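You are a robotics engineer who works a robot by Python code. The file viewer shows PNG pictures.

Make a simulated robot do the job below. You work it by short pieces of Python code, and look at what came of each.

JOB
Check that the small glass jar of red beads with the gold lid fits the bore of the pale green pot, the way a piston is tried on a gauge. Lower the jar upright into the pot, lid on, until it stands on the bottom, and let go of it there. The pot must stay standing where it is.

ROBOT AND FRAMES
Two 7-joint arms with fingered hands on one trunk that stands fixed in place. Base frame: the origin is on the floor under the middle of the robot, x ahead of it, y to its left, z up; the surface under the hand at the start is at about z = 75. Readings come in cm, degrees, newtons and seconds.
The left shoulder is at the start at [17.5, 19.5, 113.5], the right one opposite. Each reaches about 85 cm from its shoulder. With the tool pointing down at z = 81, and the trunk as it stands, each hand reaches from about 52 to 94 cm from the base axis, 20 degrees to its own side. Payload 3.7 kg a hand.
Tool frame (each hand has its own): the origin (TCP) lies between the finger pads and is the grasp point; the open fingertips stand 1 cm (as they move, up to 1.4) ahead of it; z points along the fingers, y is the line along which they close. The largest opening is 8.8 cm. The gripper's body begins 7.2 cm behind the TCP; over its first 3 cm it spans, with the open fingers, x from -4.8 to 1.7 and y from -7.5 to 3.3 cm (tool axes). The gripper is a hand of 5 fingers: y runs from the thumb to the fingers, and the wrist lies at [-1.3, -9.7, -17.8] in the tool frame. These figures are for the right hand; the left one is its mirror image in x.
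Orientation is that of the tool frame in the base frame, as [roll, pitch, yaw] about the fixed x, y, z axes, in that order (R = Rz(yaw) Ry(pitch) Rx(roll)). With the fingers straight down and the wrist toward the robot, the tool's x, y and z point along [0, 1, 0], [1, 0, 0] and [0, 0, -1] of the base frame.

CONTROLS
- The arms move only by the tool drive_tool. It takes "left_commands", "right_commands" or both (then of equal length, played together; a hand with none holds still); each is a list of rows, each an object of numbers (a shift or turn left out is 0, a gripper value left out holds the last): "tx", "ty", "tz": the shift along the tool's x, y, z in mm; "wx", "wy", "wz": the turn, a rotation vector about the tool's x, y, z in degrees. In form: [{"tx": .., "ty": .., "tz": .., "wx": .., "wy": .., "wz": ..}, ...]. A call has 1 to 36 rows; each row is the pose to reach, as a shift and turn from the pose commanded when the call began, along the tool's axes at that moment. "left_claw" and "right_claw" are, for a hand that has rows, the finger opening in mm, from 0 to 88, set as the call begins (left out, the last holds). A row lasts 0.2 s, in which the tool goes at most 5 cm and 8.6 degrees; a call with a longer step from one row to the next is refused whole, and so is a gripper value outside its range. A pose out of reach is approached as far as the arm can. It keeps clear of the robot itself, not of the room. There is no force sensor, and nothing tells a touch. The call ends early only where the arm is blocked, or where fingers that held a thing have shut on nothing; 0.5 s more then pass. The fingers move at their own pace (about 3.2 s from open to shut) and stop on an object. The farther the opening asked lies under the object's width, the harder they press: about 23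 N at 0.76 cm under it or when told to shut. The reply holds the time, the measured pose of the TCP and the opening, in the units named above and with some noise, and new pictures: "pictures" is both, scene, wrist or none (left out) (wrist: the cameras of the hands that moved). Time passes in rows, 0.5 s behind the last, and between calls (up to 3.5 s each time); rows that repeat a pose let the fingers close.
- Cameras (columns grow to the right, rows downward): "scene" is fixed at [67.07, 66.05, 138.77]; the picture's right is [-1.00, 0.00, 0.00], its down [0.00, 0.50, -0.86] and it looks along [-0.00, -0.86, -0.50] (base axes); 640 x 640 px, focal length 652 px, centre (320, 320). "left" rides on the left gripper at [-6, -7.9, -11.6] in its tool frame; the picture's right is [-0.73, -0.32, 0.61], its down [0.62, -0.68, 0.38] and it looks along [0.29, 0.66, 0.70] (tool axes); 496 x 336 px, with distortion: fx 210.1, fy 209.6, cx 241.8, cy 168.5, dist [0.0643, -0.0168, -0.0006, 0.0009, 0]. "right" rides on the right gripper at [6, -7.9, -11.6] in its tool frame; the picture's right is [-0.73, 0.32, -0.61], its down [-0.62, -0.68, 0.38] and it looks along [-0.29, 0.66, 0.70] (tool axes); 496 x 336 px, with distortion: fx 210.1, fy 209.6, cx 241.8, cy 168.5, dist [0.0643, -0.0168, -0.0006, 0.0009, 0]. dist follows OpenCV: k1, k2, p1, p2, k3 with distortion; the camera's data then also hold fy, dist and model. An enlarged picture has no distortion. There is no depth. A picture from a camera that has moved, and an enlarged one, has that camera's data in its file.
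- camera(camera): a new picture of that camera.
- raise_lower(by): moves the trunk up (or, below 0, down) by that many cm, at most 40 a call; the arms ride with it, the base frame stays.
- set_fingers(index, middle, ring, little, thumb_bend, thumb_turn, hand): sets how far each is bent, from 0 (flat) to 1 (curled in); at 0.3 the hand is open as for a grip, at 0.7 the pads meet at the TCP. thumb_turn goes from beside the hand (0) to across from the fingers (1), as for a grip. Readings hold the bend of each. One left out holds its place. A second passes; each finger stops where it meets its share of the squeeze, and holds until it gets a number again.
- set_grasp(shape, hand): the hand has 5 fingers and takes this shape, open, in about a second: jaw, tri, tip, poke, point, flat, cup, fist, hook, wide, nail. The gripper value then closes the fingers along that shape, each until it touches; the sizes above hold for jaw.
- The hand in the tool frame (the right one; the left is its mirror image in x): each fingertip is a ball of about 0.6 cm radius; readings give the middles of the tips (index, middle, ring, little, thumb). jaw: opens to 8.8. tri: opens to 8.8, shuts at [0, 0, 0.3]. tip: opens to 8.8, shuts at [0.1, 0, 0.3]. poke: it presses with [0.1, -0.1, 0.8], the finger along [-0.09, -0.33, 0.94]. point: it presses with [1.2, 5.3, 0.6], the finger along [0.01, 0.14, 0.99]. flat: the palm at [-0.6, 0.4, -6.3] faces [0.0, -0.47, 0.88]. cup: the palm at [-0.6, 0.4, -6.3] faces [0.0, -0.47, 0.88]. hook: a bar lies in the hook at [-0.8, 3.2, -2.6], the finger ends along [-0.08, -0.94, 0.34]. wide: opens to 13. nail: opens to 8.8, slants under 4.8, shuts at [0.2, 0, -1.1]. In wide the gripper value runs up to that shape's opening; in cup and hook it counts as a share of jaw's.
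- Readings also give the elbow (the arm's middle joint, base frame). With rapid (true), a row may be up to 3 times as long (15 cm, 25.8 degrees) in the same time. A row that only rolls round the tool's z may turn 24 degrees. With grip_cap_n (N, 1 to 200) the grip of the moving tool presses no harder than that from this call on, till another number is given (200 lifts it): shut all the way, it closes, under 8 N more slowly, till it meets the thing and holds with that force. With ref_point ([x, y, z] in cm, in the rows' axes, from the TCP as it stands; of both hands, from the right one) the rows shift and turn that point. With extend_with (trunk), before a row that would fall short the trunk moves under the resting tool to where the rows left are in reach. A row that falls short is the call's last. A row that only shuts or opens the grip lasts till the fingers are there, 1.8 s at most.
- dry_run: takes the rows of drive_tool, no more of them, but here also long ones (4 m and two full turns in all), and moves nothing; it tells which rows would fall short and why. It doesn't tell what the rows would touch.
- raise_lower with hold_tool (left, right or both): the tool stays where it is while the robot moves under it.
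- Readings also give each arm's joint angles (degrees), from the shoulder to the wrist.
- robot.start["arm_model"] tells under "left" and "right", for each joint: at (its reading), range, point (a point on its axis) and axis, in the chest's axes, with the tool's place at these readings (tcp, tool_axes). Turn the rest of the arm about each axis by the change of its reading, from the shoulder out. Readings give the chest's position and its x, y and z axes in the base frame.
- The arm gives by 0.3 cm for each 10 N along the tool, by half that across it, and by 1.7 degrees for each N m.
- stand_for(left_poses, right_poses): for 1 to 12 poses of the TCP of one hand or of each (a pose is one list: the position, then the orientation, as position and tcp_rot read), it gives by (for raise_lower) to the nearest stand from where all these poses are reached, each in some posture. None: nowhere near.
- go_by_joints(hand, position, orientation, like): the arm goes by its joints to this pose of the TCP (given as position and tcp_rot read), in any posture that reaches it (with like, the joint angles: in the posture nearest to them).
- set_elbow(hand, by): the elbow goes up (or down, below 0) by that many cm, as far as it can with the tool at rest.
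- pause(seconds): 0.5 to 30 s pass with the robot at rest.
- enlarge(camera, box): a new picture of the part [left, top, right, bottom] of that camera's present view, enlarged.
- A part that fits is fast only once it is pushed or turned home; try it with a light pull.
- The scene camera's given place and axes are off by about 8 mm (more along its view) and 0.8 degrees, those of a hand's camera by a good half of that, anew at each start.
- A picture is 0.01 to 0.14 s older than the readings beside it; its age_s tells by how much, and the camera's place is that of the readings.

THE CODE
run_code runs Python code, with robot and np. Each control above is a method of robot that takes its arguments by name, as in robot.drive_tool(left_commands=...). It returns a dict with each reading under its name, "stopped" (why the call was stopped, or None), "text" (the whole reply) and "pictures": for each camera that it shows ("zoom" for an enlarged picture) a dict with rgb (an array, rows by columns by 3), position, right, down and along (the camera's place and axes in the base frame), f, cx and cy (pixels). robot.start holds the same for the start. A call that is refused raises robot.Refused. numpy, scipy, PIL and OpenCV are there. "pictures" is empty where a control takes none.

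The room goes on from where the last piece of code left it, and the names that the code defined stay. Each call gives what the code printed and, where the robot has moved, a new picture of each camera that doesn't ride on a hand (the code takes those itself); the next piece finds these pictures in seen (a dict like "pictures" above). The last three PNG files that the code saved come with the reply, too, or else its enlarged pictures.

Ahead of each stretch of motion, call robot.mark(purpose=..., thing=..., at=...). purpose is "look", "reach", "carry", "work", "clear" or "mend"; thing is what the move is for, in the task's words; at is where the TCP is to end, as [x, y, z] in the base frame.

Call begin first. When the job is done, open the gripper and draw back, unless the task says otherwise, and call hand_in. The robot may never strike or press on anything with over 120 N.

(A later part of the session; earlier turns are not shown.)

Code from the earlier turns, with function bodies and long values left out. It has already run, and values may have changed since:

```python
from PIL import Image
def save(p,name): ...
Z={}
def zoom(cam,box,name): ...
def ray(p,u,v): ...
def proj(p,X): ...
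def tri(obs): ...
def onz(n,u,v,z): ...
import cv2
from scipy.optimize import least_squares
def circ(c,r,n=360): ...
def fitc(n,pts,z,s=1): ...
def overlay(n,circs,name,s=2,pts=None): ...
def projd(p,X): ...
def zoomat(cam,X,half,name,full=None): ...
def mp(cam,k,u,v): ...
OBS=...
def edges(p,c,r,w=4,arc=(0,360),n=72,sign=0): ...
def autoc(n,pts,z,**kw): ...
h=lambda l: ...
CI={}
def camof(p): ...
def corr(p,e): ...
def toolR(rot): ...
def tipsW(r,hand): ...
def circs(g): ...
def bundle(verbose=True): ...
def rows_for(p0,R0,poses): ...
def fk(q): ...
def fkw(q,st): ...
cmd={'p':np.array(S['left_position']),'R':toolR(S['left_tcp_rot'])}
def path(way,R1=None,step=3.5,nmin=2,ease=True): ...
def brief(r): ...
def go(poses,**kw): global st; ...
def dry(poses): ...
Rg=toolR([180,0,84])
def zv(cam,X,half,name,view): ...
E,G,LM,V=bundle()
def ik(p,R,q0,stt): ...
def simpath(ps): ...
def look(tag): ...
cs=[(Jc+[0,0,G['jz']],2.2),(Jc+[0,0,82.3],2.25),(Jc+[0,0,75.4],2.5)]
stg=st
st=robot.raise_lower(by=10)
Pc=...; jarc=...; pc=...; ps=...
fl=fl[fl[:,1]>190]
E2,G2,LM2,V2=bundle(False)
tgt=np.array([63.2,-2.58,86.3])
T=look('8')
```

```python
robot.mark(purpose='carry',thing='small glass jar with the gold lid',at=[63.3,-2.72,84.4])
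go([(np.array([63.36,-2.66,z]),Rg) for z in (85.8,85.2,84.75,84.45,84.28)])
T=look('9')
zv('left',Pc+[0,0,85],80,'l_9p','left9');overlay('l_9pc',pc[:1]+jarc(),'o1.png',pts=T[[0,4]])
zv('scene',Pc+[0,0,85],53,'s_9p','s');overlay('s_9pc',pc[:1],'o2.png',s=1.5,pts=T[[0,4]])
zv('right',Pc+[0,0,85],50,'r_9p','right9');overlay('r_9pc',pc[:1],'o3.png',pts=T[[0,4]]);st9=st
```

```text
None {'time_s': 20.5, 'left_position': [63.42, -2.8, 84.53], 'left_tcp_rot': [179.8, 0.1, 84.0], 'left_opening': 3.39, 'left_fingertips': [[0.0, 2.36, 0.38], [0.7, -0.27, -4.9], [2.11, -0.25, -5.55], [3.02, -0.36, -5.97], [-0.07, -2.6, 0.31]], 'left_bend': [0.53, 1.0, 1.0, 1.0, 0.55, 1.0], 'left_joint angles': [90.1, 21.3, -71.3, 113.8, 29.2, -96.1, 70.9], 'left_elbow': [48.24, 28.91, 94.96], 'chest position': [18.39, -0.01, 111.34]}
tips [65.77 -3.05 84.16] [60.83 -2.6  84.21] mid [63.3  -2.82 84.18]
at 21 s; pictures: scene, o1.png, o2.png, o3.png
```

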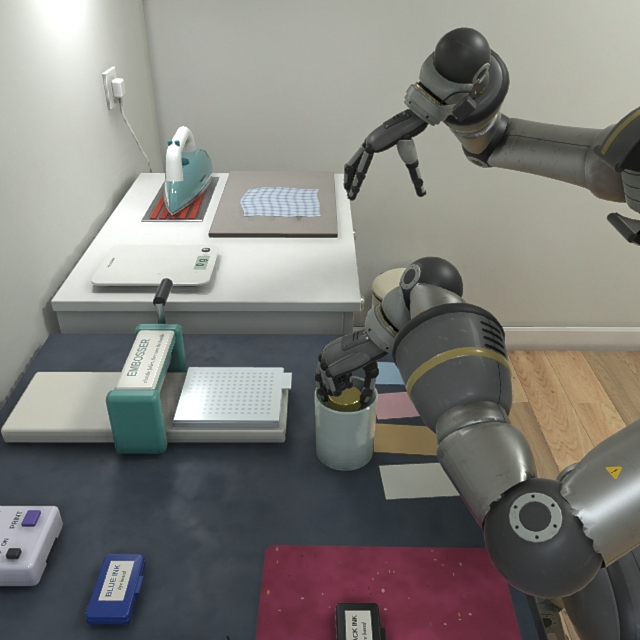

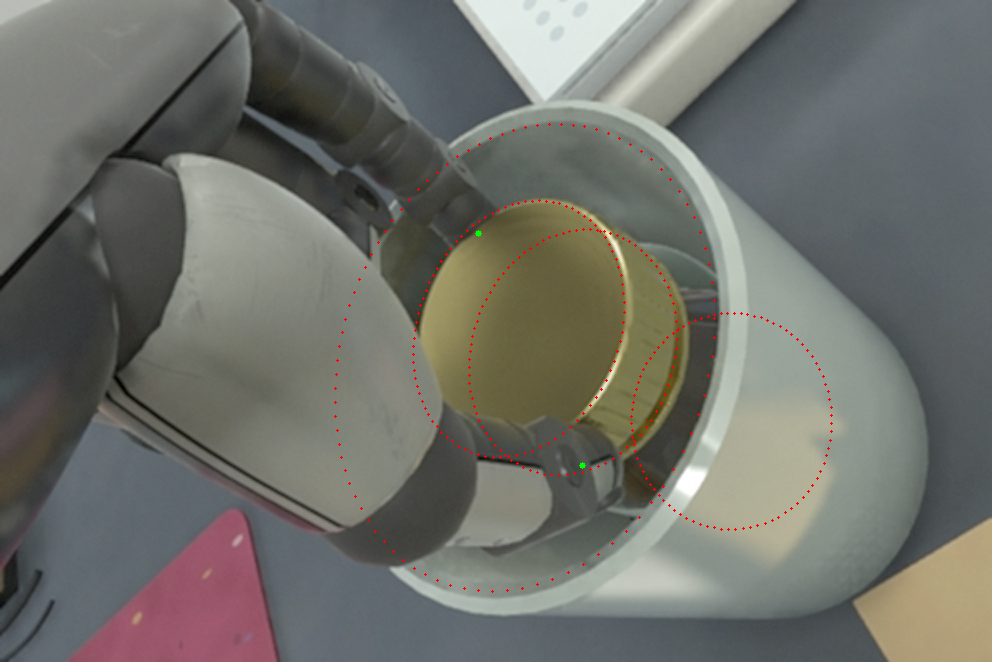

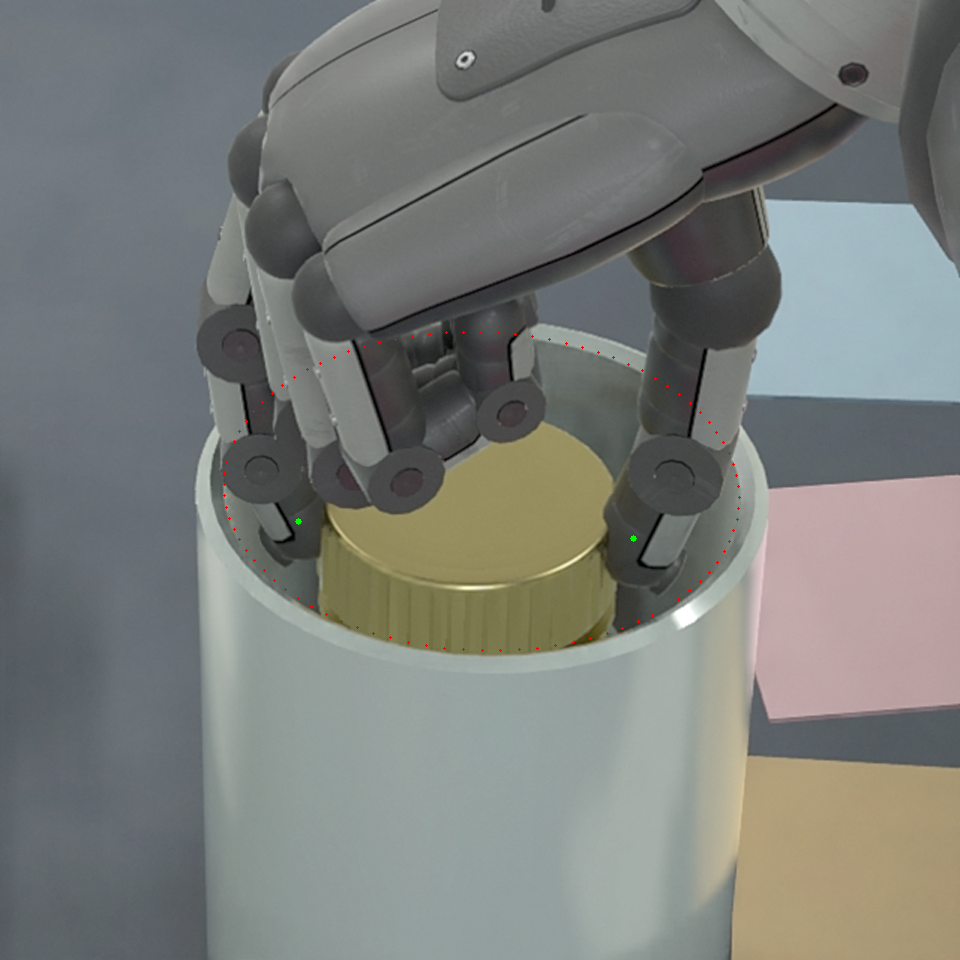

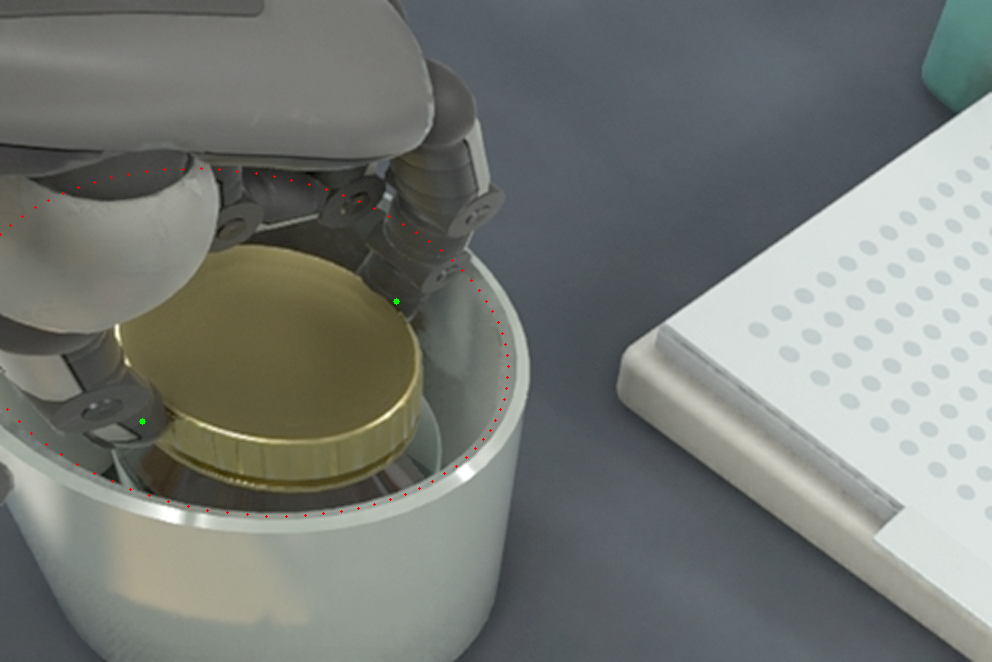

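```python
go([(np.array([63.15,-2.64,84.08]),Rg)])
zv('scene',Pc+[0,0,85],53,'s_10p','s');overlay('s_10pc',pc[:1],'o2.png',s=1.5)
zv('right',Pc+[0,0,85],50,'r_10p','right10');overlay('r_10pc',pc[:1],'o3.png')
```

```text
None {'time_s': 20.9, 'left_position': [63.33, -2.57, 84.47], 'left_tcp_rot': [179.7, 0.1, 84.1], 'left_opening': 3.39, 'left_fingertips': [[0.0, 2.36, 0.38], [0.7, -0.27, -4.9], [2.11, -0.25, -5.55], [3.02, -0.36, -5.97], [-0.07, -2.6, 0.31]], 'left_bend': [0.53, 1.0, 1.0, 1.0, 0.55, 1.0], 'left_joint angles': [89.9, 21.4, -71.4, 114.0, 28.9, -96.0, 70.9], 'left_elbow': [48.04, 29.05, 94.59], 'chest position': [18.36, -0.0, 111.35]}
at 21 s; pictures: scene, o2.png, o3.png
```

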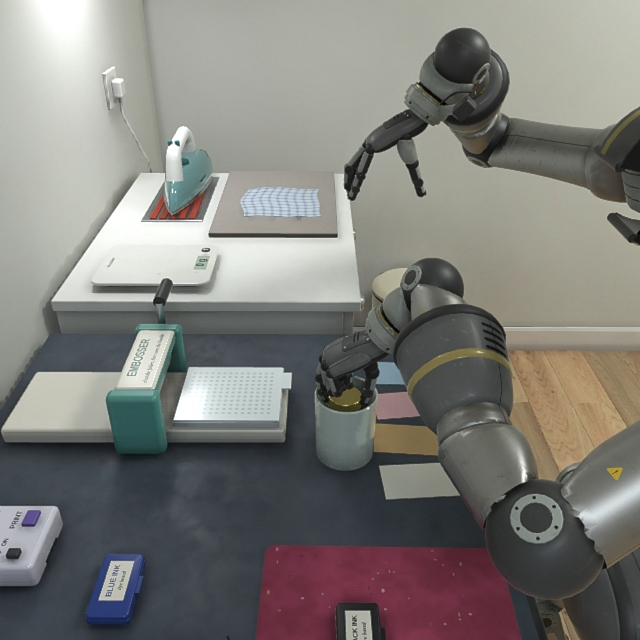

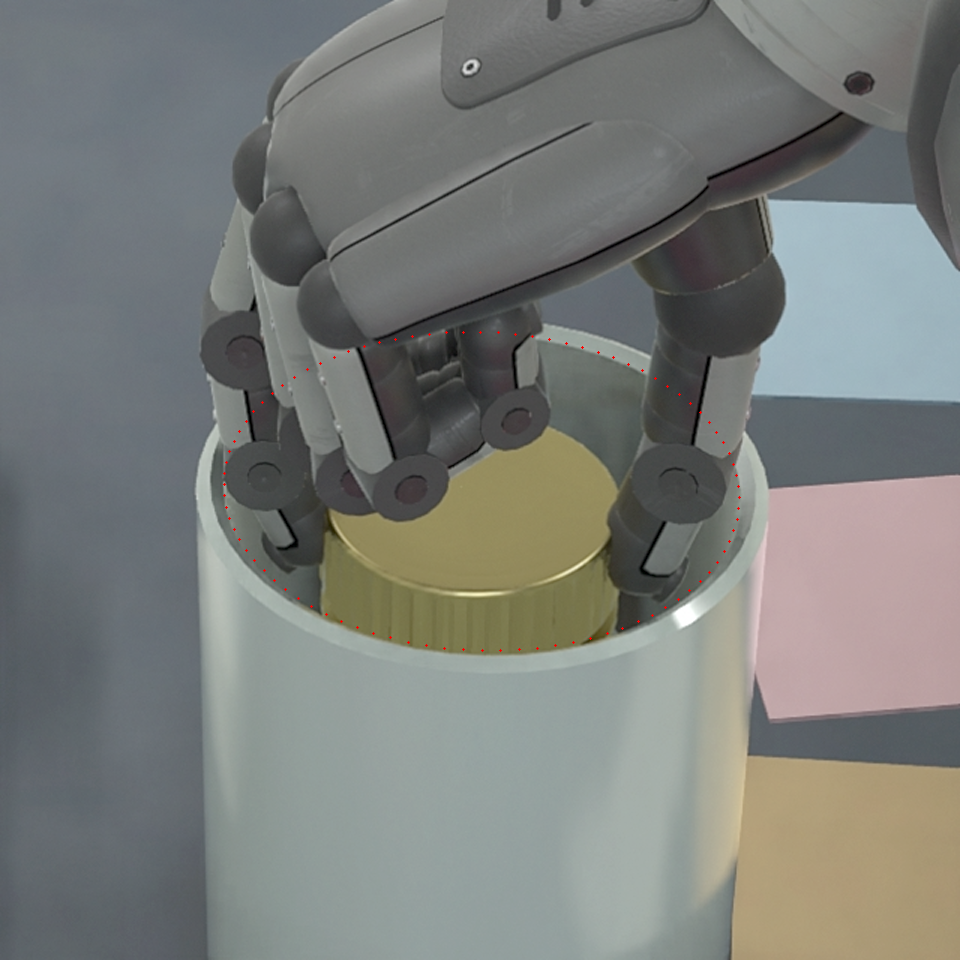

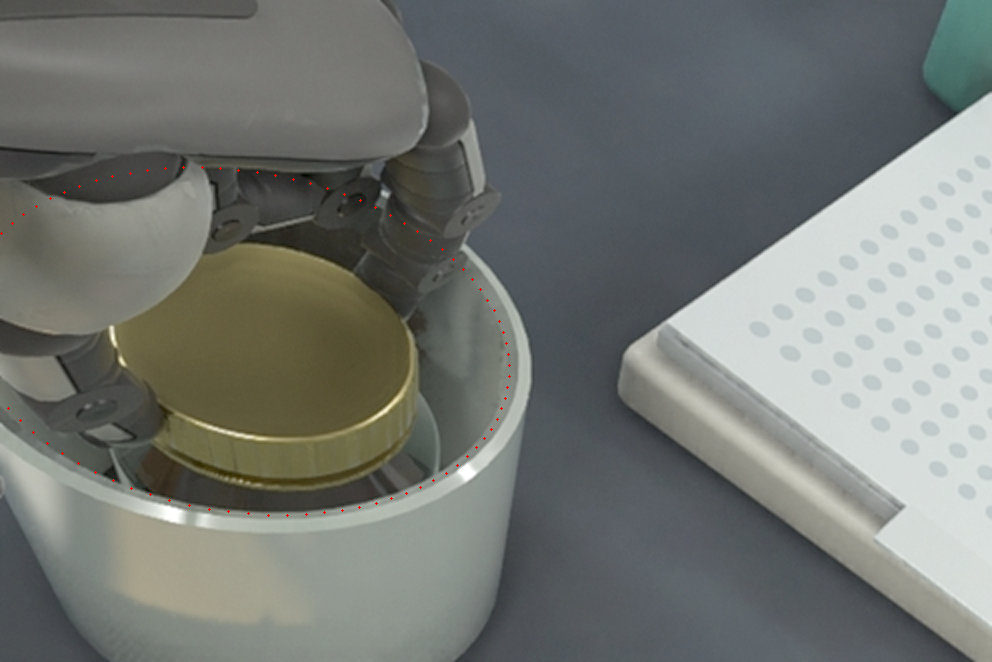

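```python
robot.mark(purpose='clear',thing='small glass jar with the gold lid',at=[63.2,-2.7,88.0])
go([(np.array([63.2,-2.68,z]),Rg) for z in (84.35,84.5,84.6)],left_claw=43)
zv('left',Pc+[0,0,85],80,'l_11p','left11');overlay('l_11pc',pc[:1],'o1.png')
zv('scene',Pc+[0,0,85],53,'s_11p','s');overlay('s_11pc',pc[:1],'o2.png',s=1.5)
zv('right',Pc+[0,0,85],50,'r_11p','right11');overlay('r_11pc',pc[:1],'o3.png')
```

```text
None {'time_s': 22.0, 'left_position': [63.16, -2.68, 84.63], 'left_tcp_rot': [-179.9, 0.1, 84.0], 'left_opening': 4.46, 'left_fingertips': [[-0.01, 2.87, 0.38], [0.7, -0.27, -4.9], [2.11, -0.25, -5.55], [3.02, -0.36, -5.97], [0.0, -2.92, 0.29]], 'left_bend': [0.49, 1.0, 1.0, 1.0, 0.5, 1.0], 'left_joint angles': [90.0, 21.2, -71.2, 114.3, 29.3, -96.7, 71.0], 'left_elbow': [47.87, 28.75, 94.58], 'chest position': [18.43, -0.03, 111.31]}
at 22 s; pictures: scene, o1.png, o2.png, o3.png
```

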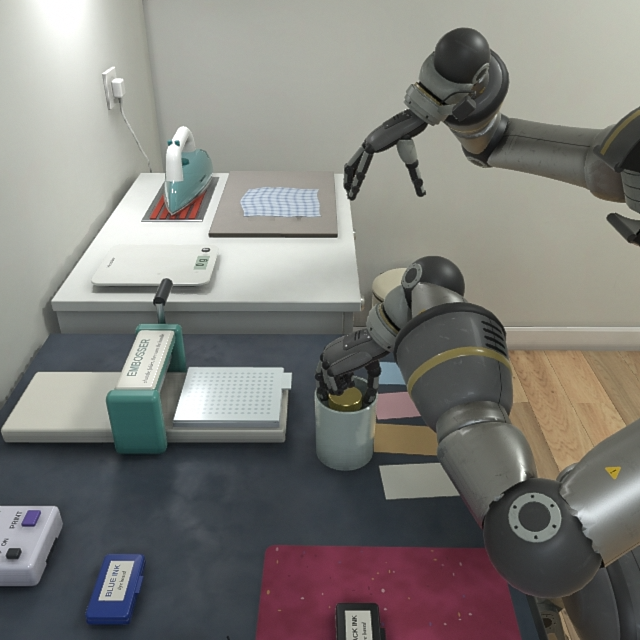

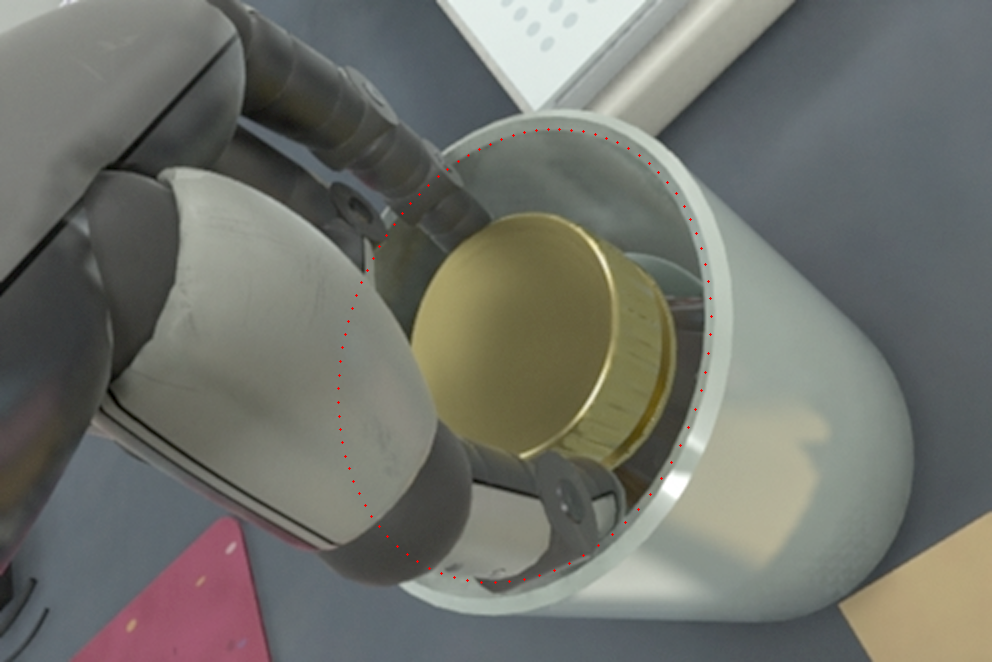

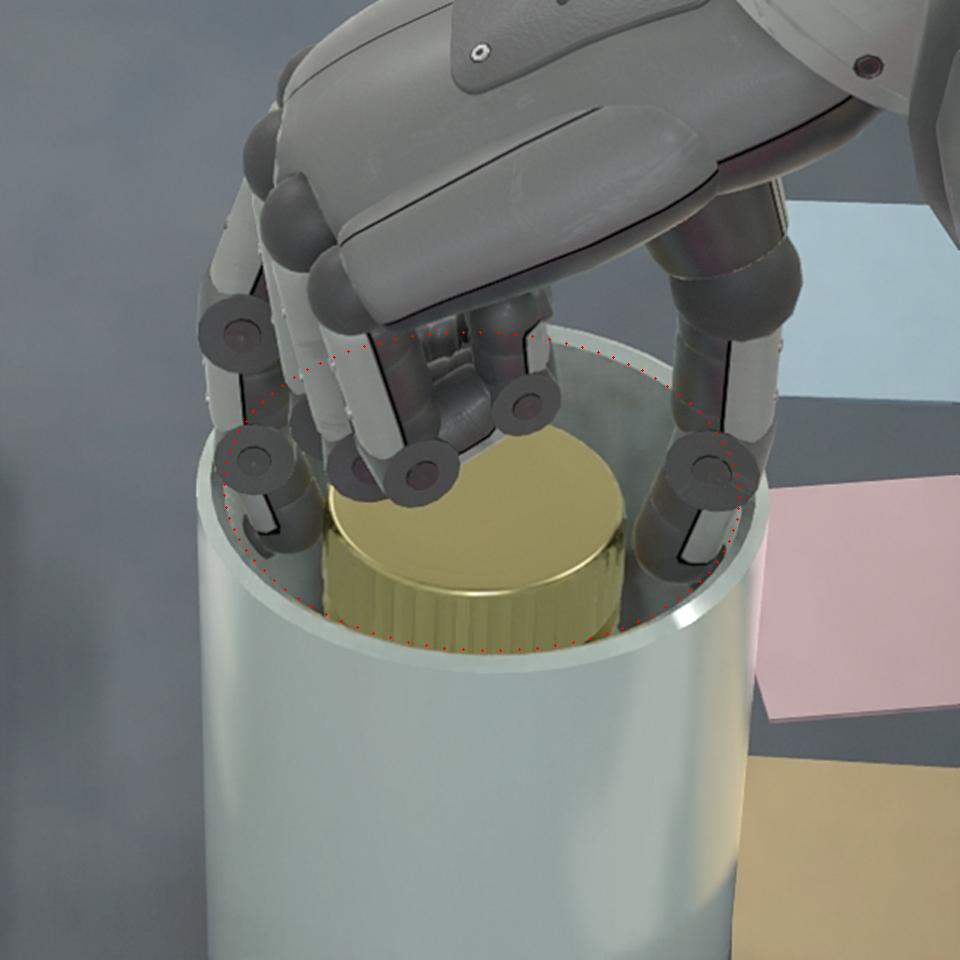

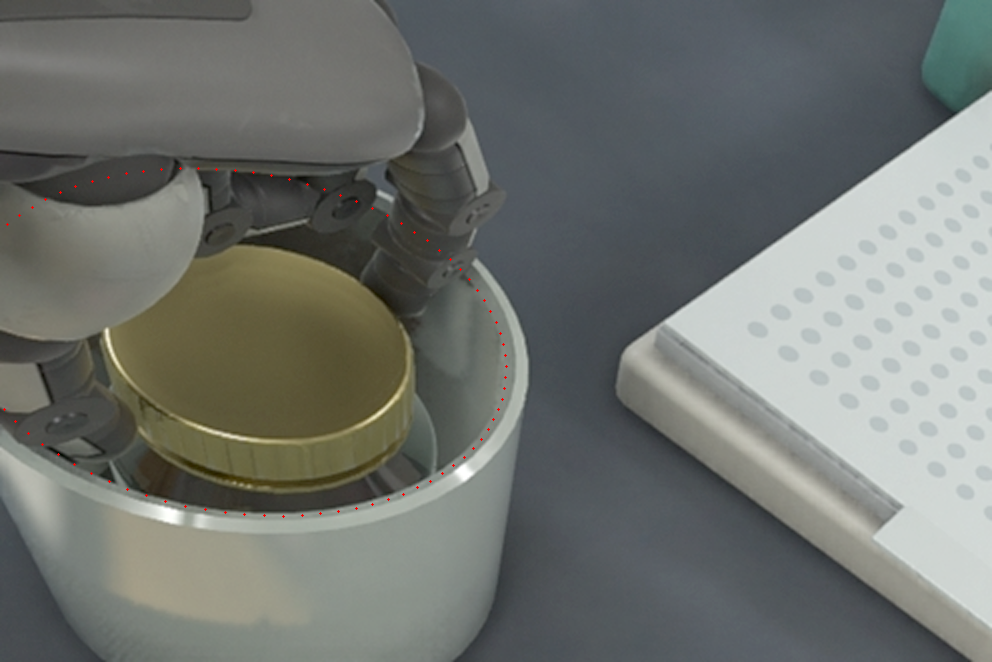

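```python
robot.mark(purpose='clear',thing='small glass jar with the gold lid',at=[61,9,99])
go([(np.array([63.2,-2.68,z]),Rg) for z in (85.2,86.3,88.0)])
ps=path([[62.8,0.5,94],[61,9,99]],Rg,step=4);dry(ps);go(ps,left_claw=88)
zv('left',Pc+[0,0,83],70,'l_12p','left12');zv('scene',Pc+[0,0,82],53,'s_12p','s');zv('right',Pc+[0,0,83],50,'r_12p','right12')
lid=[(np.array([63.2,-2.72,84.55]),2.2)]
overlay('l_12pc',pc[:1]+lid,'o1.png');overlay('s_12pc',pc[:1]+lid,'o2.png',s=1.5);overlay('r_12pc',pc[:1]+lid,'o3.png')
```

```text
None {'time_s': 23.0, 'left_position': [63.37, -2.82, 88.0], 'left_tcp_rot': [-179.9, 0.1, 84.0], 'left_opening': 4.4, 'left_fingertips': [[0.04, 2.68, 0.4], [0.67, -0.33, -4.05], [2.1, -0.64, -4.71], [3.17, -0.65, -5.27], [0.0, -2.92, 0.29]], 'left_bend': [0.5, 0.93, 0.96, 0.97, 0.49, 1.0], 'left_joint angles': [92.6, 20.2, -68.2, 115.1, 32.5, -100.3, 69.9], 'left_elbow': [48.86, 28.39, 96.4], 'chest position': [18.43, -0.01, 111.32]}
every row is in reach
left fingertips at the last pose, as now bent (base frame): [[63.7, 8.7, 98.6], [60.8, 9.7, 103.0], [60.6, 11.1, 103.8], [60.6, 12.1, 104.3], [58.1, 9.3, 98.7]]
None {'time_s': 24.7, 'left_position': [60.91, 8.92, 99.1], 'left_tcp_rot': [180.0, 0.1, 84.0], 'left_opening': 8.79, 'left_fingertips': [[0.02, 4.87, 0.29], [0.67, -0.33, -4.05], [2.13, -0.61, -4.75], [2.96, -0.67, -5.17], [0.0, -5.0, 0.09]], 'left_bend': [0.3, 0.93, 0.95, 0.96, 0.3, 0.97], 'left_joint angles': [105.3, 40.4, -59.1, 129.2, 56.1, -102.8, 68.2], 'left_elbow': [46.48, 39.3, 104.65], 'chest position': [18.51, 0.0, 111.29]}
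at 25 s; pictures: scene, o1.png, o2.png, o3.png
```

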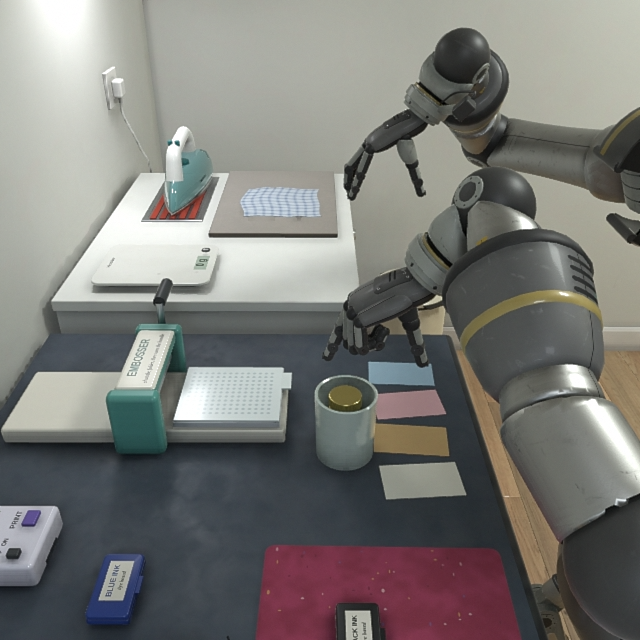

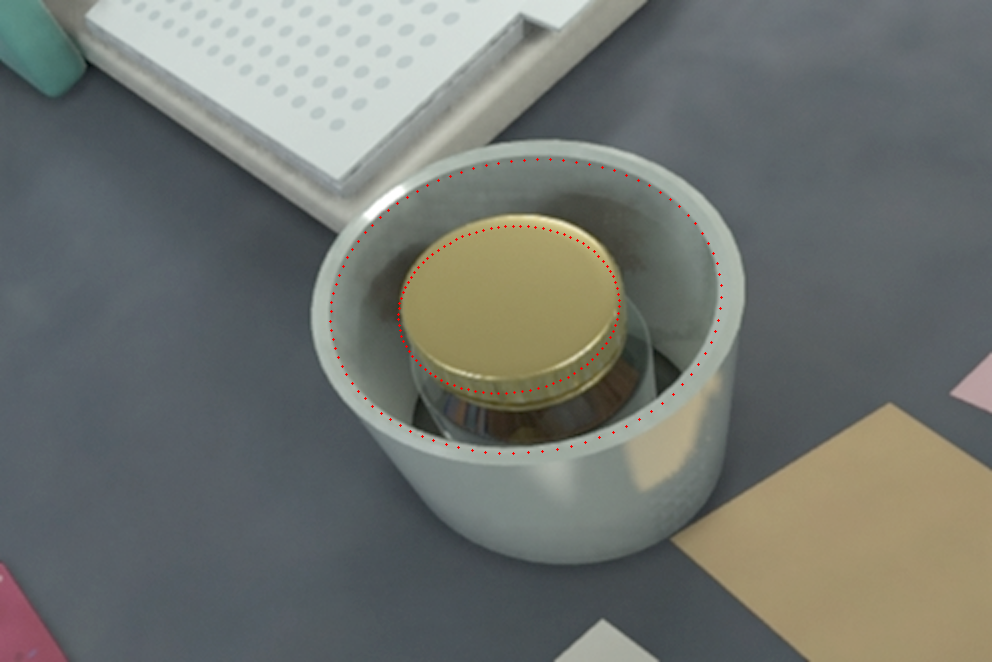

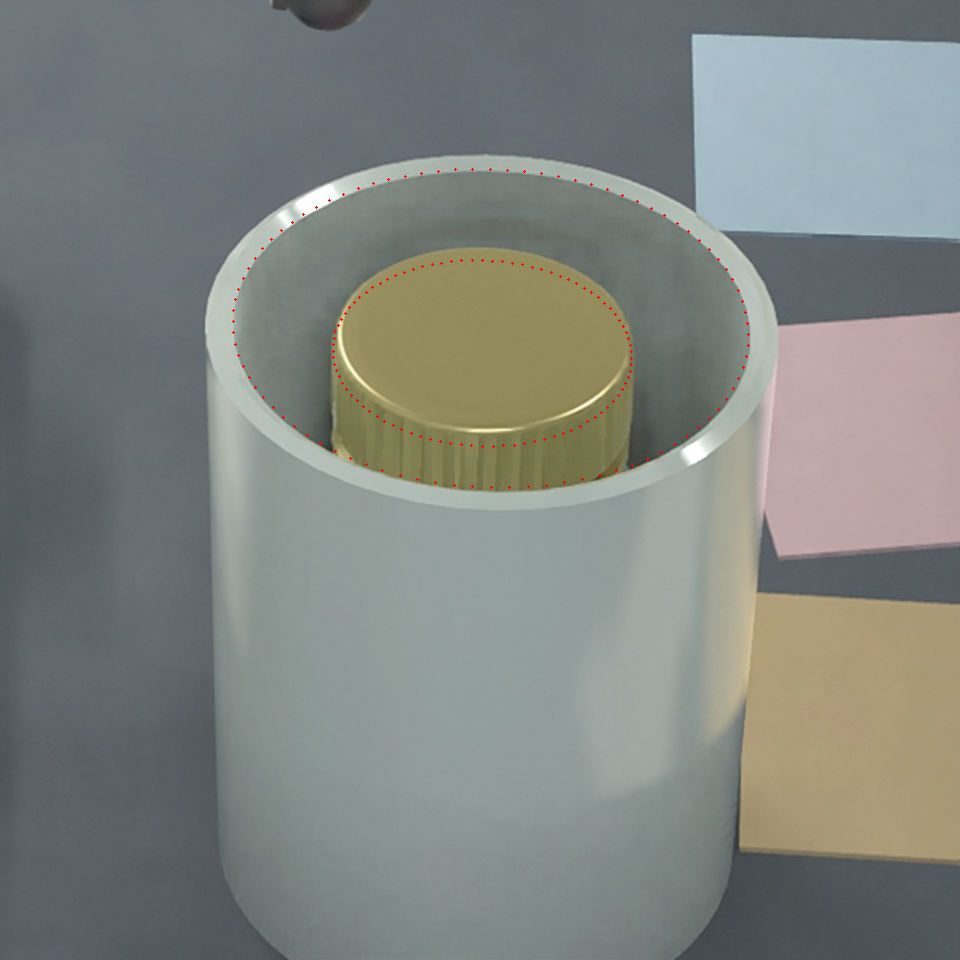

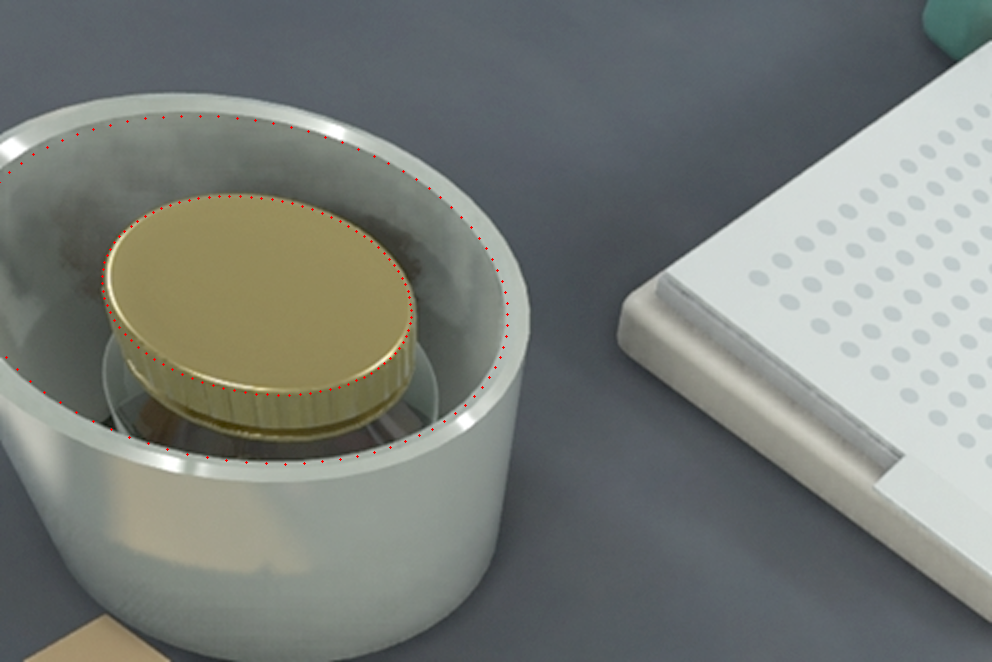

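Request:
hand_in()

```text
Handed in.
```

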